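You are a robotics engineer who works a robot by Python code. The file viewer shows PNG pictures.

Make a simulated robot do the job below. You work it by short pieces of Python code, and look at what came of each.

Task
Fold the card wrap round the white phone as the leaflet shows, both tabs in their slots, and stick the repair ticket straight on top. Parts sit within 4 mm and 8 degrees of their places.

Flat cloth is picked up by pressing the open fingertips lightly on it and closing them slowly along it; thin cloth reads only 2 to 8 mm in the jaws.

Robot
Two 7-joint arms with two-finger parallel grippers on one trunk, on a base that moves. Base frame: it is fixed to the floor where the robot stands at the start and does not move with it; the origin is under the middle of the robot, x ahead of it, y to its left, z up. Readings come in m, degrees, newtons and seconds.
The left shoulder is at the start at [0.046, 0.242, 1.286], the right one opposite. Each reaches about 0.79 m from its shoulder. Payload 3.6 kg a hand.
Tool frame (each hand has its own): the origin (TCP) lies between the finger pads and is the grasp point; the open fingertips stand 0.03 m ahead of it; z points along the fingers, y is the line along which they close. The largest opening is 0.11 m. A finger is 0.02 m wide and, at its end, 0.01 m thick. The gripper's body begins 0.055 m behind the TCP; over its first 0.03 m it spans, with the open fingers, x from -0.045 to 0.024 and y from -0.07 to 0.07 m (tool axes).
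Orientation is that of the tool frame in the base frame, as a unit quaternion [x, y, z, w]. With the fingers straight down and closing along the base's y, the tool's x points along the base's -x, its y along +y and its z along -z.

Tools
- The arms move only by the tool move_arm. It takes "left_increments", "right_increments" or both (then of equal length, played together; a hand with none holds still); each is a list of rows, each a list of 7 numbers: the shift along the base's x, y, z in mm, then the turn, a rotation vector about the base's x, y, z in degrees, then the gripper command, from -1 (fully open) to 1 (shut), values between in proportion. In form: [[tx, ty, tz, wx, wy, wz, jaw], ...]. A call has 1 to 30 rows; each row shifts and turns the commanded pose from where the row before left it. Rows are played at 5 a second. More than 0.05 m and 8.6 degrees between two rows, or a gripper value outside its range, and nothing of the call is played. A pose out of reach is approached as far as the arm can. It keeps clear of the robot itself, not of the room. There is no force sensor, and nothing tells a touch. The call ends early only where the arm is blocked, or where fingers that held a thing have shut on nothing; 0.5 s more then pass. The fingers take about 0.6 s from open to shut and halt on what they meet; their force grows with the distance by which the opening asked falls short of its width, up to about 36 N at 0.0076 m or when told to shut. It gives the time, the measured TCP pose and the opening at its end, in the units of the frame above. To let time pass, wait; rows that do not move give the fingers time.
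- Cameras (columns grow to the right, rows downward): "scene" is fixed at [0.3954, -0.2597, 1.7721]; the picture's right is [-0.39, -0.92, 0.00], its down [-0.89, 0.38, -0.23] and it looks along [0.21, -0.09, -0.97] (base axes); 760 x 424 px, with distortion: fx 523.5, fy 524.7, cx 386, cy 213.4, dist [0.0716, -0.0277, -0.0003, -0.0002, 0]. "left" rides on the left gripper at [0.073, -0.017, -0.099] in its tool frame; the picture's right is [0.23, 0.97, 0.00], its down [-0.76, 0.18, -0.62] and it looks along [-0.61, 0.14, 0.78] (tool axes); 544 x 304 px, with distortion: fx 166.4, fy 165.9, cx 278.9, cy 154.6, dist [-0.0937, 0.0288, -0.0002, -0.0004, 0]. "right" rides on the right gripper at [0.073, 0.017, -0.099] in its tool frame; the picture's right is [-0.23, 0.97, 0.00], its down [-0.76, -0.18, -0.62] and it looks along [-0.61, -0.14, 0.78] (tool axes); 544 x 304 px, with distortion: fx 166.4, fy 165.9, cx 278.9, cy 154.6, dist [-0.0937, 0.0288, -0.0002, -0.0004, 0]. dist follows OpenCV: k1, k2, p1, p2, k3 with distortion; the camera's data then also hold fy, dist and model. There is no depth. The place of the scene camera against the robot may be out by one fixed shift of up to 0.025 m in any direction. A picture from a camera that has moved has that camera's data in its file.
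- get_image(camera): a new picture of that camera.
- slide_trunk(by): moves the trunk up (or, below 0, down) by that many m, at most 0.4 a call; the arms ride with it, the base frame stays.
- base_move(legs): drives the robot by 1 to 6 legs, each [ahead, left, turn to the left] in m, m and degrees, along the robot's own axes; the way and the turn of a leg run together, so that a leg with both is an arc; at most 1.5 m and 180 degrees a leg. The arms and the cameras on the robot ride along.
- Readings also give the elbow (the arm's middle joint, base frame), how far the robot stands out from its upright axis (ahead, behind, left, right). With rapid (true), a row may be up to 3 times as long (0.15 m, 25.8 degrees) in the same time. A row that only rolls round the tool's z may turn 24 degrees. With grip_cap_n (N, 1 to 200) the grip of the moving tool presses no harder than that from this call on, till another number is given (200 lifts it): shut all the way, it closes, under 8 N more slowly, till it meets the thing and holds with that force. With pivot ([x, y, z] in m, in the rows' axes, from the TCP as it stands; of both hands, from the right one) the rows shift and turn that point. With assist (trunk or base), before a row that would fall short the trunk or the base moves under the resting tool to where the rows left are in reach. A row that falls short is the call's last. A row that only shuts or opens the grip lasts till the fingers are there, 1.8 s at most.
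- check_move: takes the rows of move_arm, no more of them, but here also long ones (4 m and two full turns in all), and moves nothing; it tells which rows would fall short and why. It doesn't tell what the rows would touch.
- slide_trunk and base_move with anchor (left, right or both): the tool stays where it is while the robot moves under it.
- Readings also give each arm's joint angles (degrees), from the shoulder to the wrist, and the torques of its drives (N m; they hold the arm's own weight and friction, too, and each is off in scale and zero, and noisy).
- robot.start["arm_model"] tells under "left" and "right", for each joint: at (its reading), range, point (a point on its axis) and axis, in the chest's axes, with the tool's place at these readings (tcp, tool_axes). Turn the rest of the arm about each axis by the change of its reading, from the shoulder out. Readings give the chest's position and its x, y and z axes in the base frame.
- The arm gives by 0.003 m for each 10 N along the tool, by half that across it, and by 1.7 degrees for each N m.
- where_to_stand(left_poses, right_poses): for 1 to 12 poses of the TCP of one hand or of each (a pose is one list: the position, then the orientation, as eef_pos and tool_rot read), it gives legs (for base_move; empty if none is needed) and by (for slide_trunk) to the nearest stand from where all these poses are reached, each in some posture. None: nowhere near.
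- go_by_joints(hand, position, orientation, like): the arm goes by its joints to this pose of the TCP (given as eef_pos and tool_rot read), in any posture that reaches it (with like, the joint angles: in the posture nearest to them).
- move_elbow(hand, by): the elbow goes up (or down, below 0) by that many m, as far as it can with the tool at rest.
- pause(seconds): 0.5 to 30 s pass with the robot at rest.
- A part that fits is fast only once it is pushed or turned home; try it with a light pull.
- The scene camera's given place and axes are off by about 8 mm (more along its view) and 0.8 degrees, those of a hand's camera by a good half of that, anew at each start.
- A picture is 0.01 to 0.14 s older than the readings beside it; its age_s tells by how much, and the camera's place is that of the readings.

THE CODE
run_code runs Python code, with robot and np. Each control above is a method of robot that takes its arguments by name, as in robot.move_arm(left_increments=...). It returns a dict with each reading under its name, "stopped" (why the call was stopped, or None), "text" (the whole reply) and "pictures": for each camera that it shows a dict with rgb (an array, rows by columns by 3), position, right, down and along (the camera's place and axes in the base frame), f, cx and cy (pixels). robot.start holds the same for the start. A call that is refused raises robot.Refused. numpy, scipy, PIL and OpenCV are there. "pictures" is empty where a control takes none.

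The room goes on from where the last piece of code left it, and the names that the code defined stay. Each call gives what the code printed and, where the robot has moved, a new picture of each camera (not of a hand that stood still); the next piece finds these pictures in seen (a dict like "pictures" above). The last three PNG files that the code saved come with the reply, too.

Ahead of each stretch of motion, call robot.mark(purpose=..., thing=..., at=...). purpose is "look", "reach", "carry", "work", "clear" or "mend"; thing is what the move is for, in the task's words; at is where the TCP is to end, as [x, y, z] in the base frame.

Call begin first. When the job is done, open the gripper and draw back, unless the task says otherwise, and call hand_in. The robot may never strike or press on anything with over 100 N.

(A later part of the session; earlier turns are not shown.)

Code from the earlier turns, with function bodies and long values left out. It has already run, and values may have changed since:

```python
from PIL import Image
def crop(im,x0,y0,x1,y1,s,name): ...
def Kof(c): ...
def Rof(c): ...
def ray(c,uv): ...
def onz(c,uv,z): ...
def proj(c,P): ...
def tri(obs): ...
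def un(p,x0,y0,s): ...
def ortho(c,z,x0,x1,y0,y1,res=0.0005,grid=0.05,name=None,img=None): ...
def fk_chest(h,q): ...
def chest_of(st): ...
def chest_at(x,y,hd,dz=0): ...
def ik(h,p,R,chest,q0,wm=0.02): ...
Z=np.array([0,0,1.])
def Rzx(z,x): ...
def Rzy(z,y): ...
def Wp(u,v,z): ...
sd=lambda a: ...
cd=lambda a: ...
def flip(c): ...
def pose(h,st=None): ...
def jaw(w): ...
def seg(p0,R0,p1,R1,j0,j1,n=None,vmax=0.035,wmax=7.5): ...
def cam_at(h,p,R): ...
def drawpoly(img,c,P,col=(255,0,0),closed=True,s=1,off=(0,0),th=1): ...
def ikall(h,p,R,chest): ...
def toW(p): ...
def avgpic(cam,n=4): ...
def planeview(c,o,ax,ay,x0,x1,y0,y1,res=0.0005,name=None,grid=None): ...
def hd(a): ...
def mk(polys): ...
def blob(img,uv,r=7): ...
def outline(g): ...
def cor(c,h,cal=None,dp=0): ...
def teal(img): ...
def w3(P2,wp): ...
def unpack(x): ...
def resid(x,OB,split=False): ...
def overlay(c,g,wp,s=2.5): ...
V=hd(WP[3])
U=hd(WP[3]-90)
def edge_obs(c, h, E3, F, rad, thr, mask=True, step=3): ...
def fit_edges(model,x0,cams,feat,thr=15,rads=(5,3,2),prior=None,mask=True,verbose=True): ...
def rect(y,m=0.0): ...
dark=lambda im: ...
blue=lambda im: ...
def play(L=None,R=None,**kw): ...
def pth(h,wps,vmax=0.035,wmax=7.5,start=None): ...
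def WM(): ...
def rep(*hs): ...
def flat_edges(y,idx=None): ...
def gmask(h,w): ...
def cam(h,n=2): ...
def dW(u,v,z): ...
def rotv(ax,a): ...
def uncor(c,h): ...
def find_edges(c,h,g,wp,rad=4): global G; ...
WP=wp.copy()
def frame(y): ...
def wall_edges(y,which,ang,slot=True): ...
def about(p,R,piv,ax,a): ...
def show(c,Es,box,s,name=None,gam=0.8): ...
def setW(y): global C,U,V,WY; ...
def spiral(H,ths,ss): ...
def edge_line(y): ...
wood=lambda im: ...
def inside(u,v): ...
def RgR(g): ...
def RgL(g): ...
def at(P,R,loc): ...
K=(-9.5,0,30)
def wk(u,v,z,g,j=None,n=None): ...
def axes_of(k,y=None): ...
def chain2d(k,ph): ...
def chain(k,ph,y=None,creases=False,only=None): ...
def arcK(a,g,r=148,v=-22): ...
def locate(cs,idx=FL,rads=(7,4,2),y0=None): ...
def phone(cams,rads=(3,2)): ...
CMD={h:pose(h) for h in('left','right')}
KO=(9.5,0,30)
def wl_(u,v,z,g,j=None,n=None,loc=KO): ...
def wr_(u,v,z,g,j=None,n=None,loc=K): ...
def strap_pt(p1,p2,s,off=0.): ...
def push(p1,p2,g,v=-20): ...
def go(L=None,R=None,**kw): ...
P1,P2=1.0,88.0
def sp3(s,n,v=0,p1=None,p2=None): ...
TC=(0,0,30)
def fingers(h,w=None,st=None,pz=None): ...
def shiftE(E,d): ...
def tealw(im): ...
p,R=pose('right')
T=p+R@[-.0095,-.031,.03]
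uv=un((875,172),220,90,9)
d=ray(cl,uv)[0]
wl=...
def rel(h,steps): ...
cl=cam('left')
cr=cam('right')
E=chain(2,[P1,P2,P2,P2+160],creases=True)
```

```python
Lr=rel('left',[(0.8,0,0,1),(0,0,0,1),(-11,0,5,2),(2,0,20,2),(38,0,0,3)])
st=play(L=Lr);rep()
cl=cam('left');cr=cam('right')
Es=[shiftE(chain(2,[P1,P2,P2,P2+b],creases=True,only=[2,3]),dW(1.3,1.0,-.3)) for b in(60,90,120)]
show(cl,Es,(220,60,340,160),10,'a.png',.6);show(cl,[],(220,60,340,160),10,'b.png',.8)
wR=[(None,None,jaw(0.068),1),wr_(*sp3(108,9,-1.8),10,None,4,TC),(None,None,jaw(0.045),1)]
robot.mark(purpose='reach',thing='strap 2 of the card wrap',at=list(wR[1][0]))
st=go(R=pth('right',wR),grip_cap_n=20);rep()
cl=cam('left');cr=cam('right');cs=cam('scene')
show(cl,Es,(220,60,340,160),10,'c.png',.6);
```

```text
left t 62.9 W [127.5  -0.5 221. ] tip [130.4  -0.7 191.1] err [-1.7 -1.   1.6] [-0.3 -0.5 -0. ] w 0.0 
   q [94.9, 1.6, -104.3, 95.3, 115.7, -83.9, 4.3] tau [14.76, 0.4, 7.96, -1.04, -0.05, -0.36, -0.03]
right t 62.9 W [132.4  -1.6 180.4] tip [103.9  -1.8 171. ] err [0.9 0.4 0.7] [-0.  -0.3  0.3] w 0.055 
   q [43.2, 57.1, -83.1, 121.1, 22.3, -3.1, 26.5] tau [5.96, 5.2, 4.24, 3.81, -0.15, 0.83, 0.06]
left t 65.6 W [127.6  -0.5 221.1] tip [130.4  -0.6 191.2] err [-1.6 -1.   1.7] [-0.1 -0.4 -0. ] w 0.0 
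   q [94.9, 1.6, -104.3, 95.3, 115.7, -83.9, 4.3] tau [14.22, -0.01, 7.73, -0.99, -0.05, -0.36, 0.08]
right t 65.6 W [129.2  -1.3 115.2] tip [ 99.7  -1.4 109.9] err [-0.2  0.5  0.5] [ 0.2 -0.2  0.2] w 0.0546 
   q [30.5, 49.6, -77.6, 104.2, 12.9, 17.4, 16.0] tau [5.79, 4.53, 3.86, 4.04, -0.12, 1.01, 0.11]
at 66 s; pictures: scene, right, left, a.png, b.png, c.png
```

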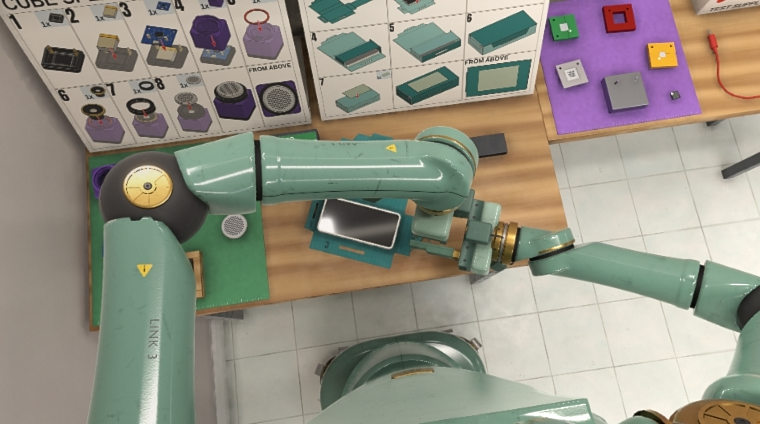

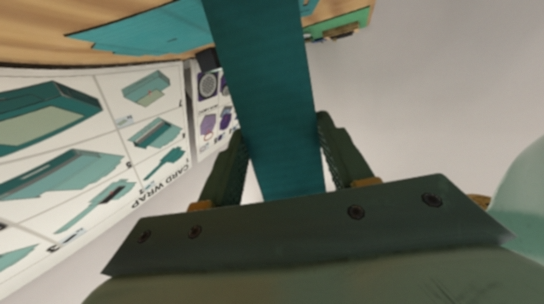

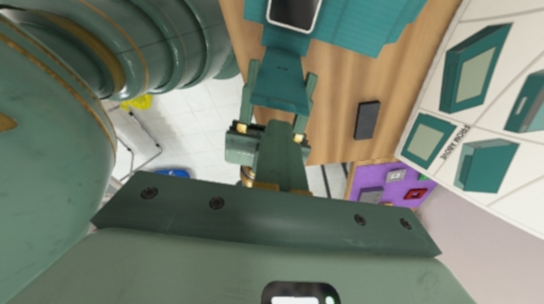

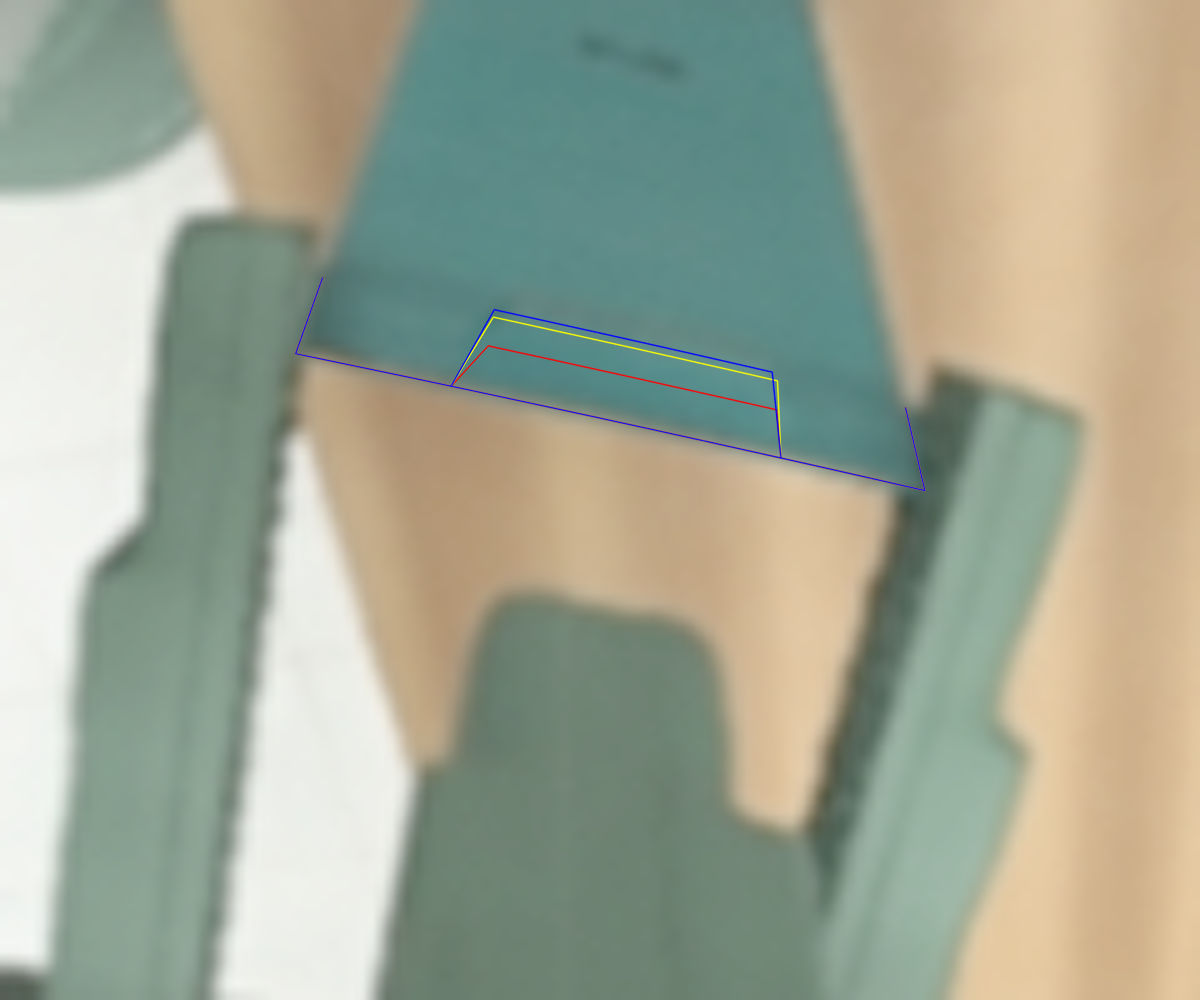

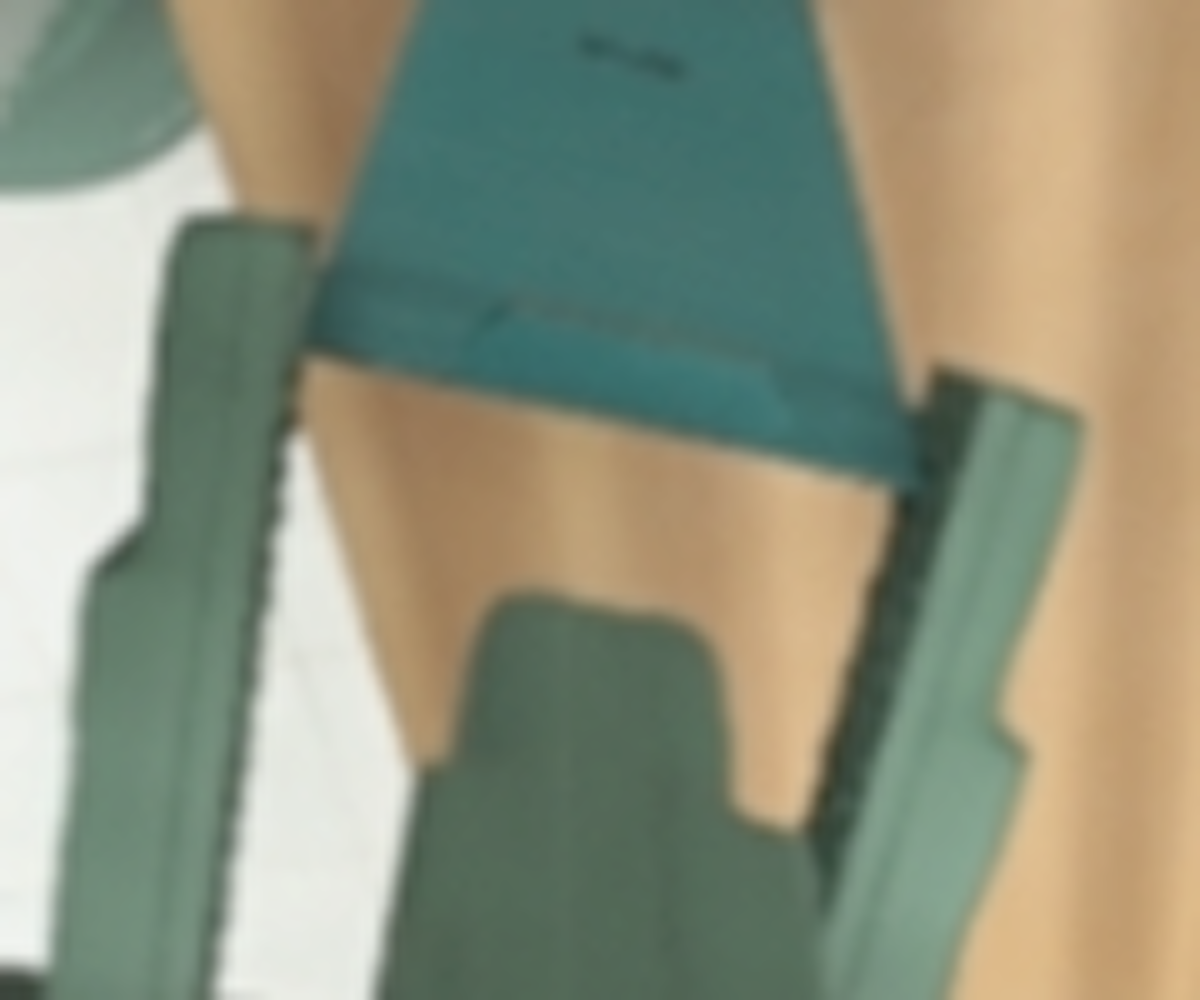

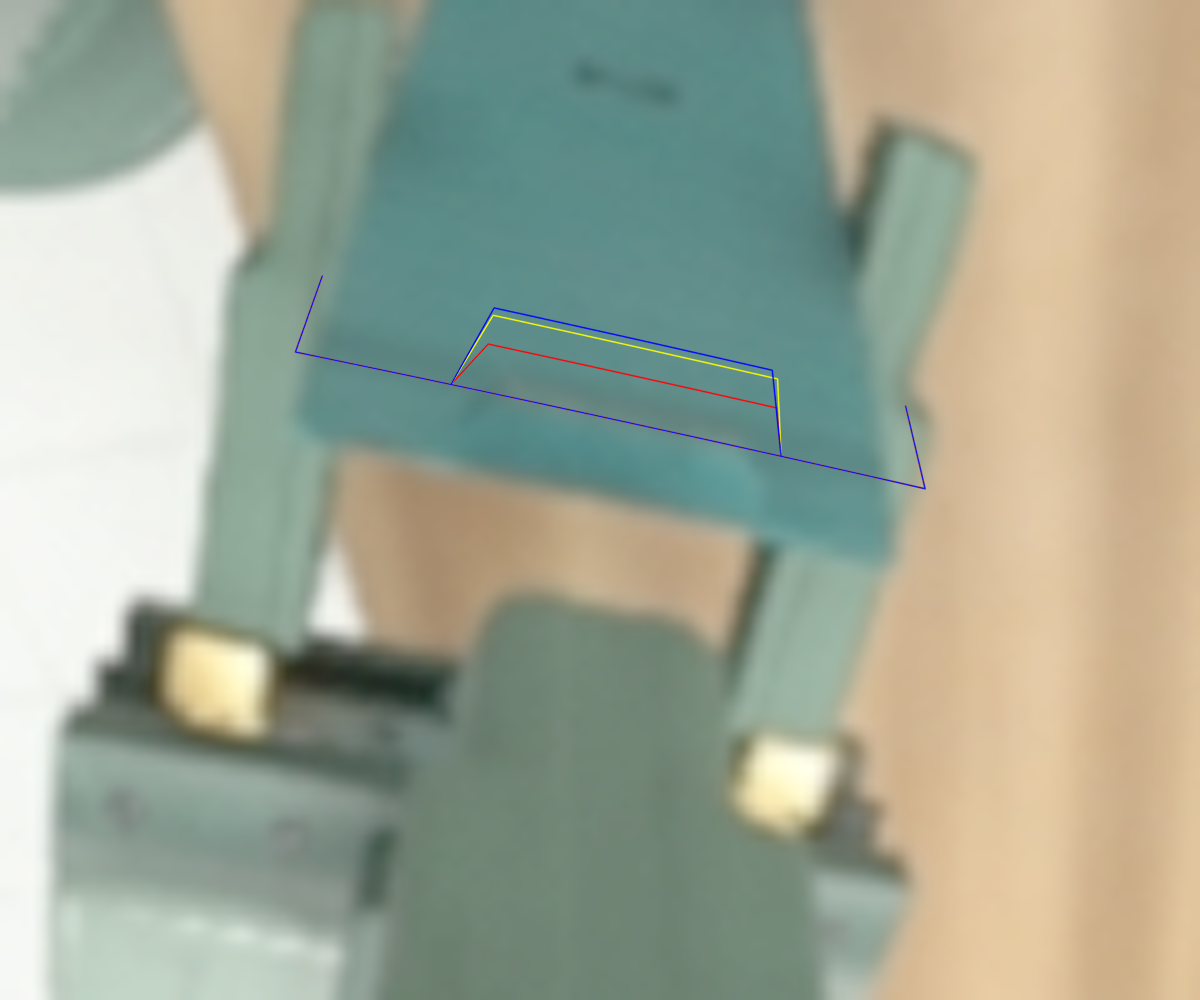

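```python
P2=85.3
Es=[shiftE(chain(2,[P1,P2,P2,P2+b],creases=True,only=[1,2,3]),dW(1.0,0,-.3)) for b in(90,)]
show(cl,Es,(220,60,340,160),10,'a.png',.6)
eo=np.array([1.0+1.2,0.3,-0.3-1.5])   # model offset minus the arm's steady error
def lw(a,n,loc,rows=1): return wl_(*(np.array(sp3(159.4+a,n))+eo),95,1,rows,loc)
w=[lw(24,-7,KO),lw(6.5,-6,KO,2),lw(6.5,-1,KO),lw(6.3,4,KO),lw(5,10,KO),lw(2,18,KO),lw(2.5,6,K),lw(-2,8,K),lw(-7,7.6,K),lw(-12,6.5,K)]
robot.mark(purpose='work',thing='end flap of strap 2',at=list(w[-1][0]))
st=go(L=pth('left',w));rep()
cl=cam('left');cr=cam('right');cs=cam('scene')
Es=[shiftE(chain(2,[P1,P2,P2+b,P2+b+80],creases=True,only=[1,2,3]),dW(1.0,0,-.3)) for b in(155,)]
show(cl,Es,(220,90,340,190),10,'b.png',.6);show(cr,Es,(220,110,360,210),9,'c.png',.6);
```

```text
left t 68.2 W [ 99.8   1.  178.8] tip [102.6   0.9 148.9] err [-1.   0.7  2.9] [-0.3 -0.2  0.1] w 0.0 
   q [89.9, 5.6, -106.8, 95.1, 109.5, -81.2, 0.6] tau [13.22, -1.84, 7.37, 0.11, 0.08, 0.23, 0.05]
right t 68.2 W [130.7  -1.  114.7] tip [101.1  -1.1 109.4] err [1.3 0.8 0. ] [ 0.2 -0.2  0. ] w 0.0546 
   q [30.3, 49.6, -77.5, 104.0, 12.7, 17.8, 15.7] tau [6.49, 4.03, 4.34, 5.18, -0.05, 1.38, 0.11]
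at 68 s; pictures: scene, left, a.png, b.png, c.png
```

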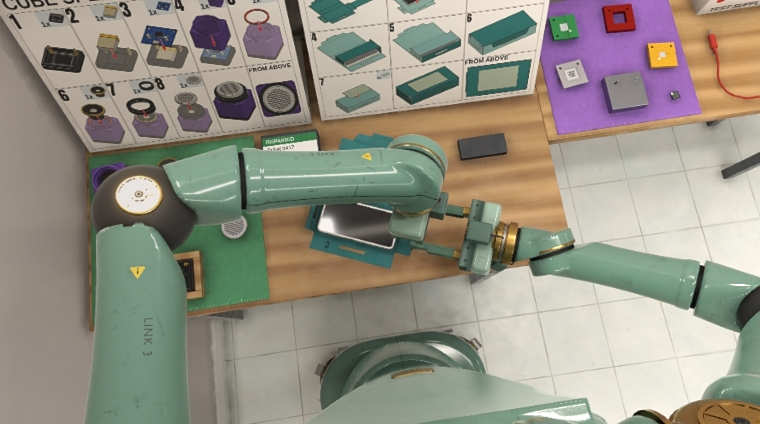

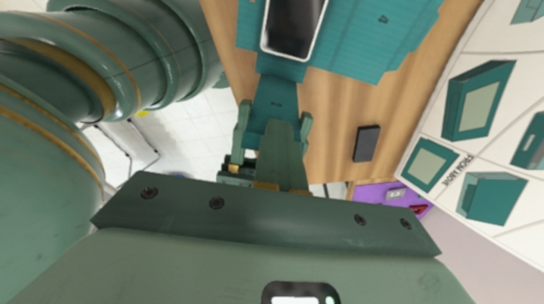

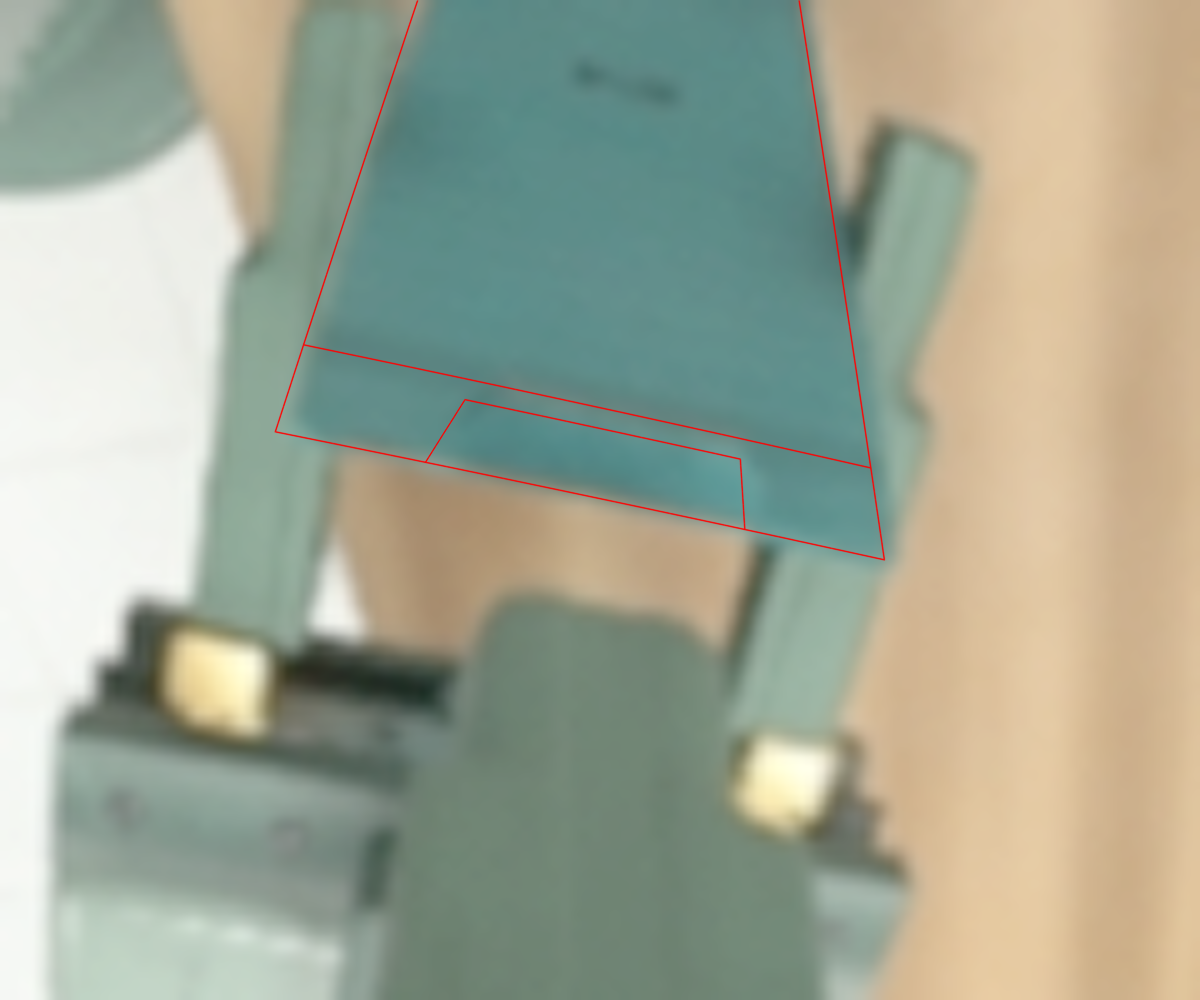

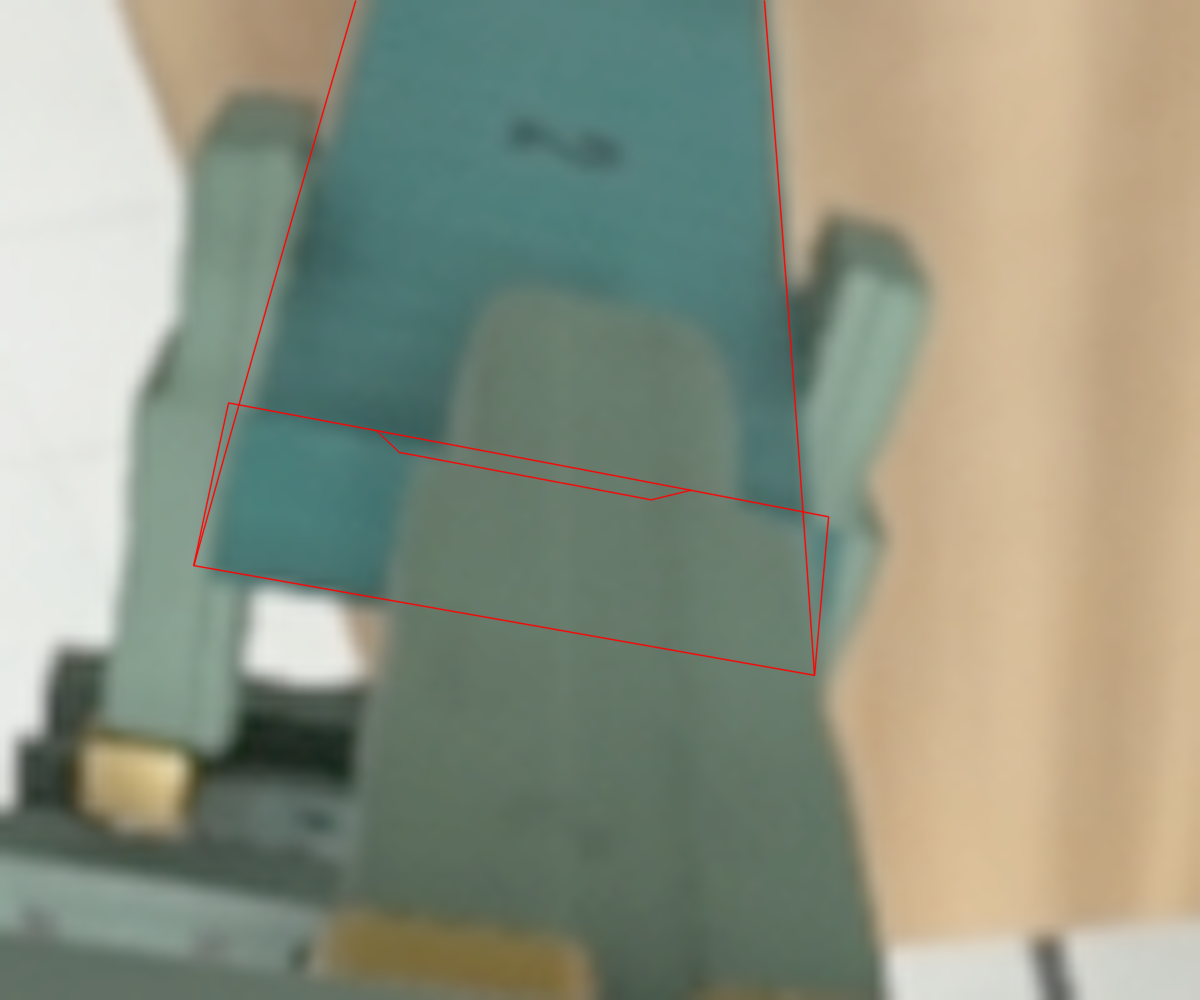

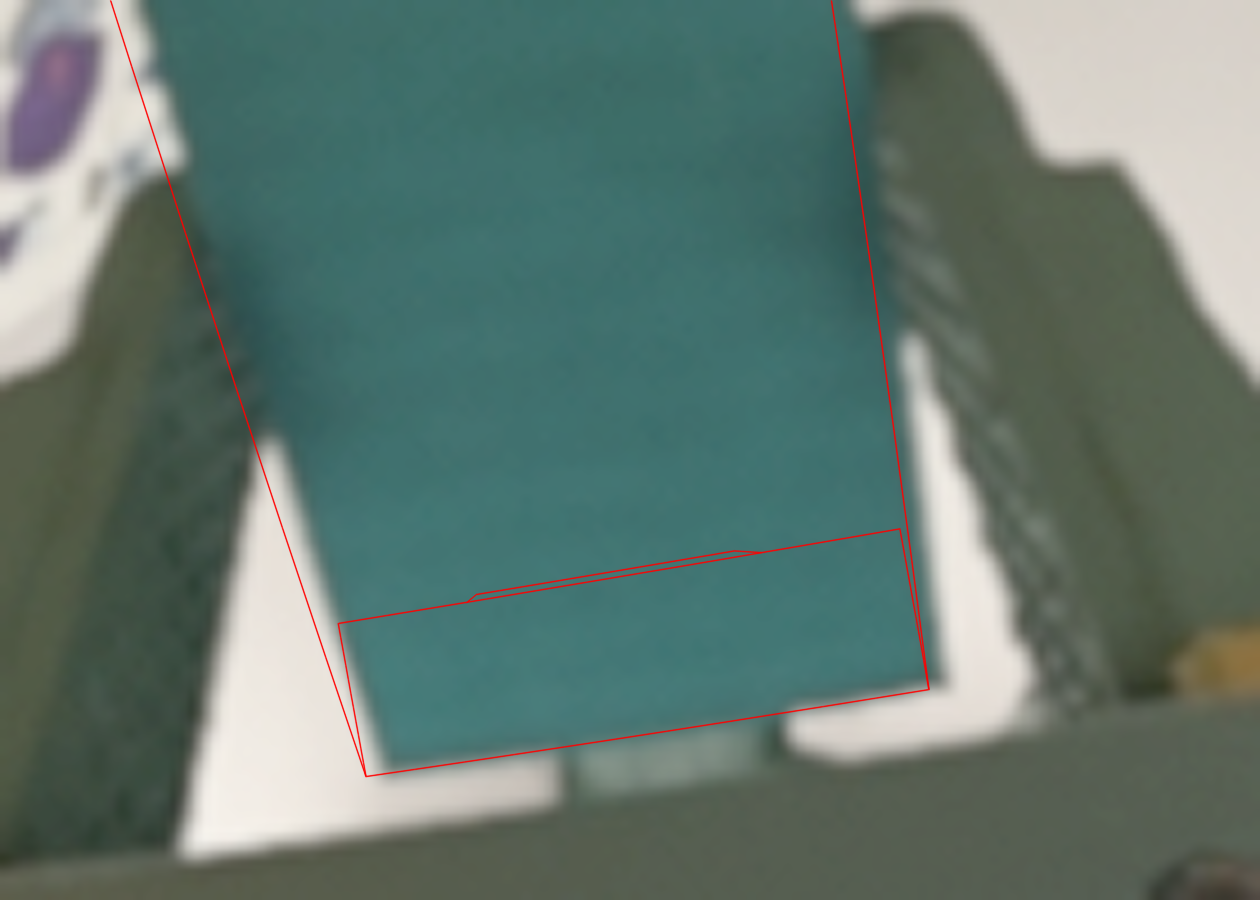

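```python
robot.mark(purpose='reach',thing='wall 1 of the card wrap',at=list(wl_(-101,0,19,130,loc=K)[0]))
w=[lw(-9,12,K),lw(-4,20,K),wl_(50,0,140,108,jaw(0.063),3,K)]
w[1]=w[1][:2]+(jaw(0.01),1)
st=go(L=pth('left',w));rep()
cl=cam('left');cr=cam('right');cs=cam('scene')
Es=[shiftE(chain(2,[P1,P2,P2+b,P2+b+90],creases=True,only=[1,2,3]),dW(1.0,1.5,-.3)) for b in(70,90)]
uv=proj(cl,Wp(110,0,160))[0].astype(int);box=(uv[0]-45,uv[1]-30,uv[0]+45,uv[1]+30)
Image.fromarray(np.vstack([show(cl,Es,box,11,None,.6),show(cl,[],box,11,None,.8)])).save('a.png');show(cs,Es,(380,180,460,270),10,'b.png',.6);
```

```text
left t 69.7 W [ 29.8  -1.  166.3] tip [ 39.1  -1.1 137.8] err [-1.9 -1.   0.7] [-0.1 -0.1 -0.3] w 0.0632 
   q [83.5, 23.0, -101.8, 98.4, 109.5, -72.3, -19.6] tau [15.04, -0.64, 8.09, 0.08, 0.06, -0.17, 0.13]
right t 69.7 W [130.4  -0.7 115.6] tip [100.9  -0.8 110.2] err [1.  1.1 0.9] [ 0.2 -0.3  0.1] w 0.0546 
   q [30.5, 49.6, -77.5, 104.3, 13.0, 17.2, 16.0] tau [5.45, 4.33, 3.89, 4.23, -0.12, 1.02, 0.02]
at 70 s; pictures: scene, left, a.png, b.png
```

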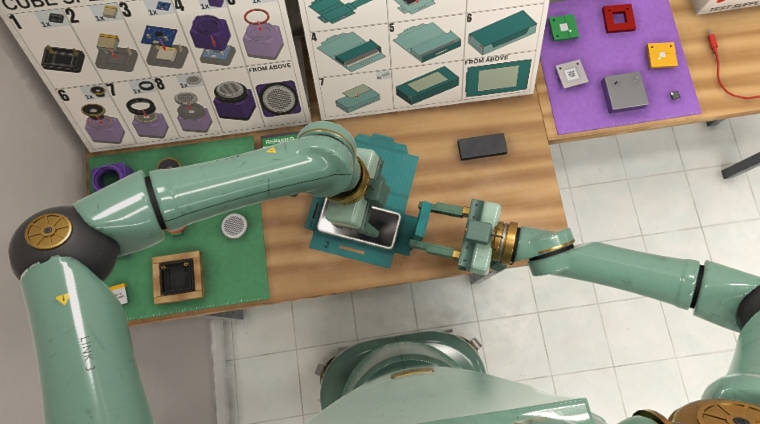

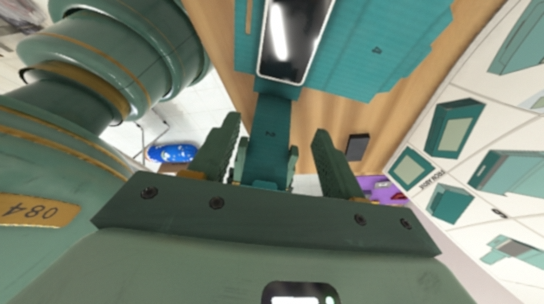

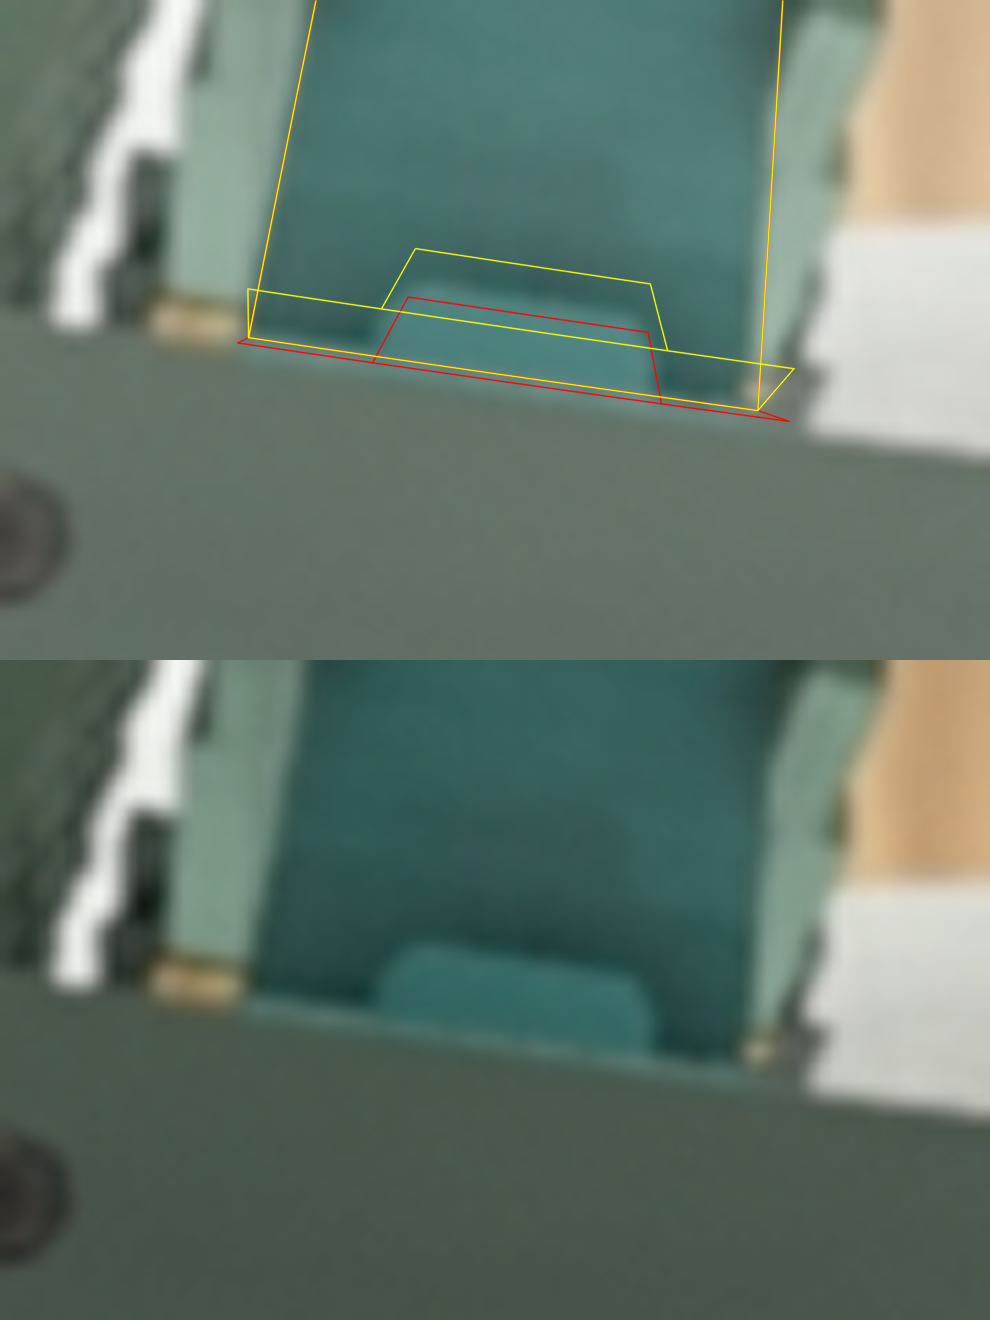

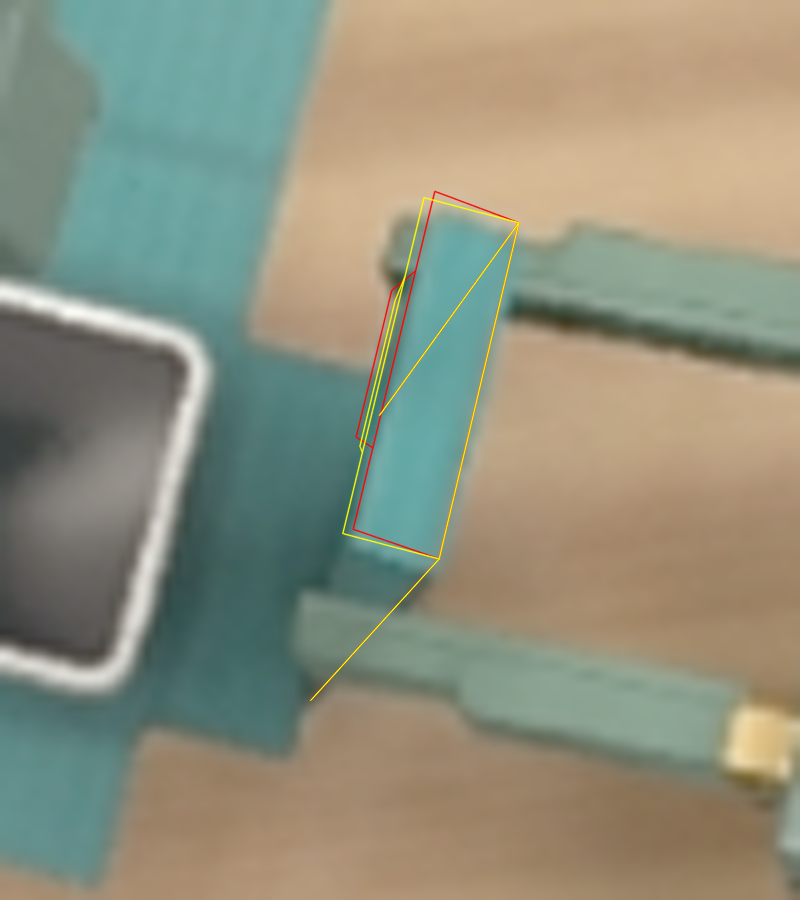

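```python
p,R=CMD['right'];t=toW(p+R[:,2]*.03);H1=chain2d(2,[P1])[1];d=np.array([t[0],t[2]])-H1
GS,GN=d@[cd(P2),sd(P2)],d@[-sd(P2),cd(P2)];print(GS,GN,t)
def hold(p1,p2,g,v=-1.3,n=1,du=0,dz=0): return wr_(*(np.array(sp3(GS,GN,v,p1,p2))+[du,0,dz]),g,None,n,TC)
wL=[wl_(-85,2,62,127,None,5,K),wl_(-102,3,32,130,None,2,K),wl_(-101,3,18,130,None,2,K)]
wR=[(None,None,None,1)]+[hold(1+44*f,P2+55*f,10+55*f) for f in(.06,.18,.32,.47,.62,.77,.91,1)]
robot.mark(purpose='work',thing='strap 2 of the card wrap',at=list(hold(90,180,85)[0]))
st=go(L=pth('left',wL),R=pth('right',wR));rep()
cl=cam('left');cr=cam('right');cs=cam('scene')
ws=locate(cs,rads=(3,2))
Es=[chain(2,[45,140.3,214,300],creases=True),chain(1,[52])]
show(cl,Es,(200,70,360,200),8,'a.png',.6);show(cr,Es,(180,60,380,210),7,'b.png',.6);
```

```text
107.45614843950604 14.07750555129919 [ 99.8706  -1.8    109.4625]
left t 72.0 W [-128.5    2.2   37.6] tip [-109.1    2.1   14.7] err [-0.9 -0.8  2.7] [-0.1 -0.2 -0.1] w 0.0632 
   q [58.5, 30.0, -83.7, 56.0, 136.5, -78.3, -81.7] tau [13.56, 1.39, 5.28, 1.52, 0.34, -0.35, 0.07]
right t 72.0 W [ 18.1  -1.4 104.8] tip [ 5.5 -1.5 77.5] err [-0.2 -0.1  0.2] [-0.1 -0.3  0.2] w 0.0546 
   q [75.9, 18.4, -107.1, 99.1, 72.0, -56.3, 40.6] tau [9.68, -0.95, 5.86, 1.98, -0.57, 0.36, -0.1]
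[(91, 0.21)]
wrap [-5.724  -0.3475  0.    ] -37.633090401540684
at 72 s; pictures: scene, right, left, a.png, b.png
```

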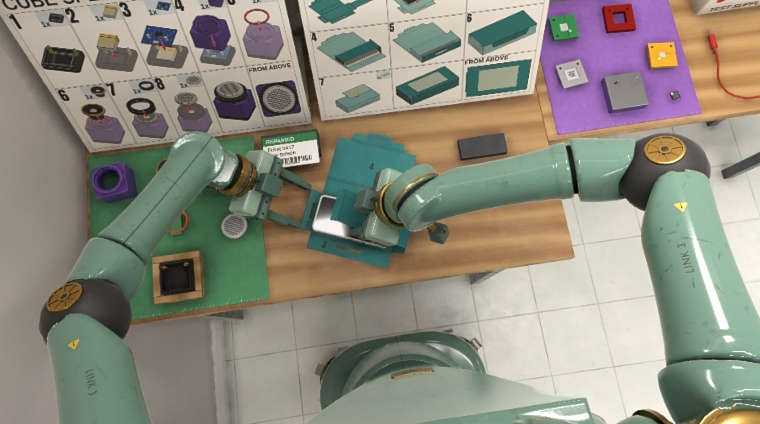

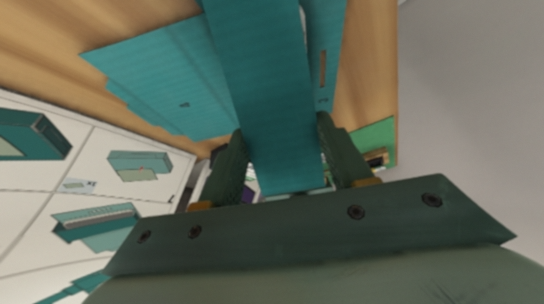

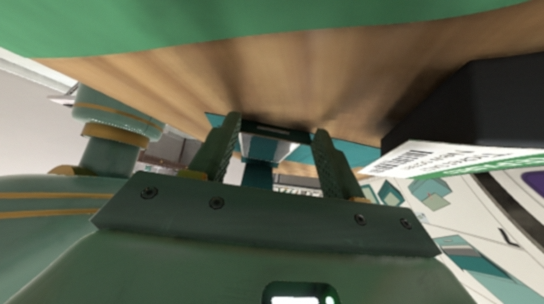

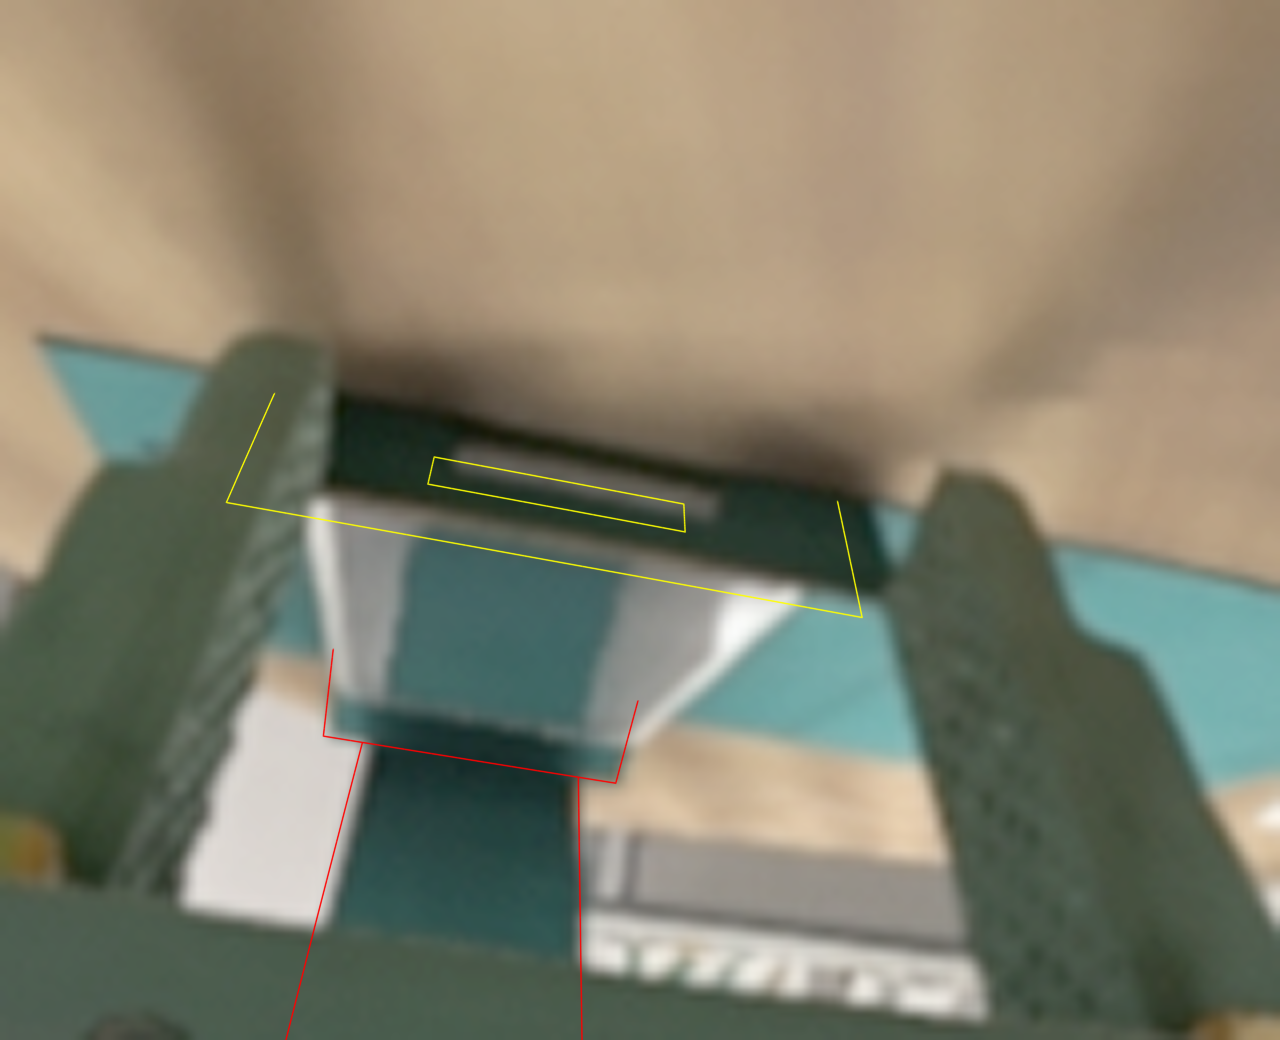

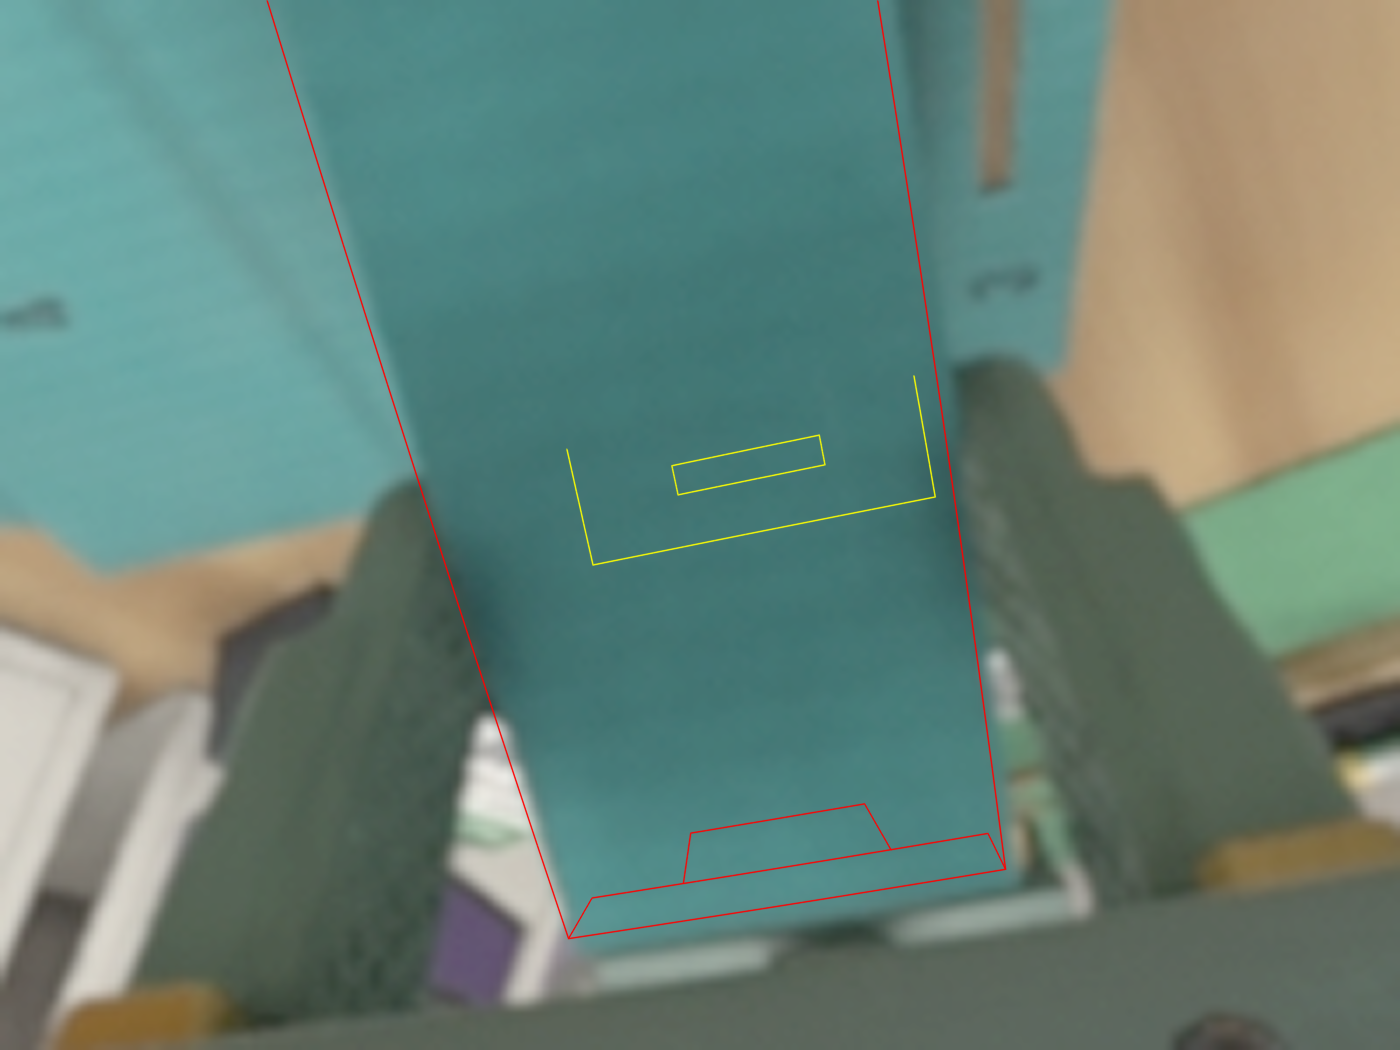

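```python
setW(locate(cs,rads=(3,2),y0=ws));phone([('scene',cs)]);rep()
a=fit_edges(lambda y:shiftE(chain(1,[y[0]])+flat_edges(np.r_[WY[:2],0.8005,WY[2]],[0,24]),dW(0,y[1],y[2])),[46,2.5,0],[('left',cl)],tealw,thr=4,rads=(2,1.5));print(a)
a2=fit_edges(lambda y:chain(1,[y[0]]),[47],[('scene',cs)],teal,thr=8,rads=(2,1.5));print(a2)
def strapE(y):
    e=U*cd(y[3])+Z*sd(y[3]);P=Wp(*y[:3]);w=V*0.0278
    return [(P-e*0.159-w,P-w,-V),(P-e*0.159+w,P+w,V),(P-w,P+w,e)]
y0=np.r_[sp3(159.4,0,-1.5,45,140.3),140.3]+[5.7,0,0,0]
y=fit_edges(strapE,y0,[('right',cr)],tealw,thr=5,rads=(3,2),prior=np.array([2,2,2,1]));print(y0,y,'root',y[0]-159.4*cd(y[3]),y[2]-159.4*sd(y[3]))
show(cl,[shiftE(chain(1,[a[0]]),dW(0,a[1],a[2]))],(200,70,360,200),8,'a.png',.6);show(cr,[strapE(y)],(160,0,400,210),5,'b.png',.6);show(cs,[chain(1,a2),fingers('left')],(270,160,400,270),9,'c.png',.6);
```

```text
[(91, 0.22)]
wrap [-5.7198 -0.335   0.    ] -37.6357965653183
[(1, 0.0)]
phone [-245.8594   -1.1529    0.    ] 0.6939842092654587
left t 72.0 W [-122.7    1.6   37.6] tip [-103.4    1.7   14.7] err [-0.9 -0.8  2.7] [-0.1 -0.2 -0.1] w 0.0632 
   q [58.5, 30.0, -83.7, 56.0, 136.5, -78.3, -81.7] tau [13.56, 1.39, 5.28, 1.52, 0.34, -0.35, 0.07]
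right t 72.0 W [ 23.8  -0.9 104.8] tip [11.3 -1.1 77.5] err [-0.2 -0.1  0.2] [-0.1 -0.3  0.2] w 0.0546 
   q [75.9, 18.4, -107.1, 99.1, 72.0, -56.3, 40.6] tau [9.68, -0.95, 5.86, 1.98, -0.57, 0.36, -0.1]
[(22, 0.36)]
[ 46.7631 -58.1122   0.39  ]
[(21, 0.17)]
[47.3102]
[(46, 0.3)]
[-19.6332  -1.5    121.3786 140.3   ] [-19.2937  -0.4826 121.797  140.4845] root 103.67591289906443 20.372995088412424
at 72 s; pictures: a.png, b.png, c.png
```

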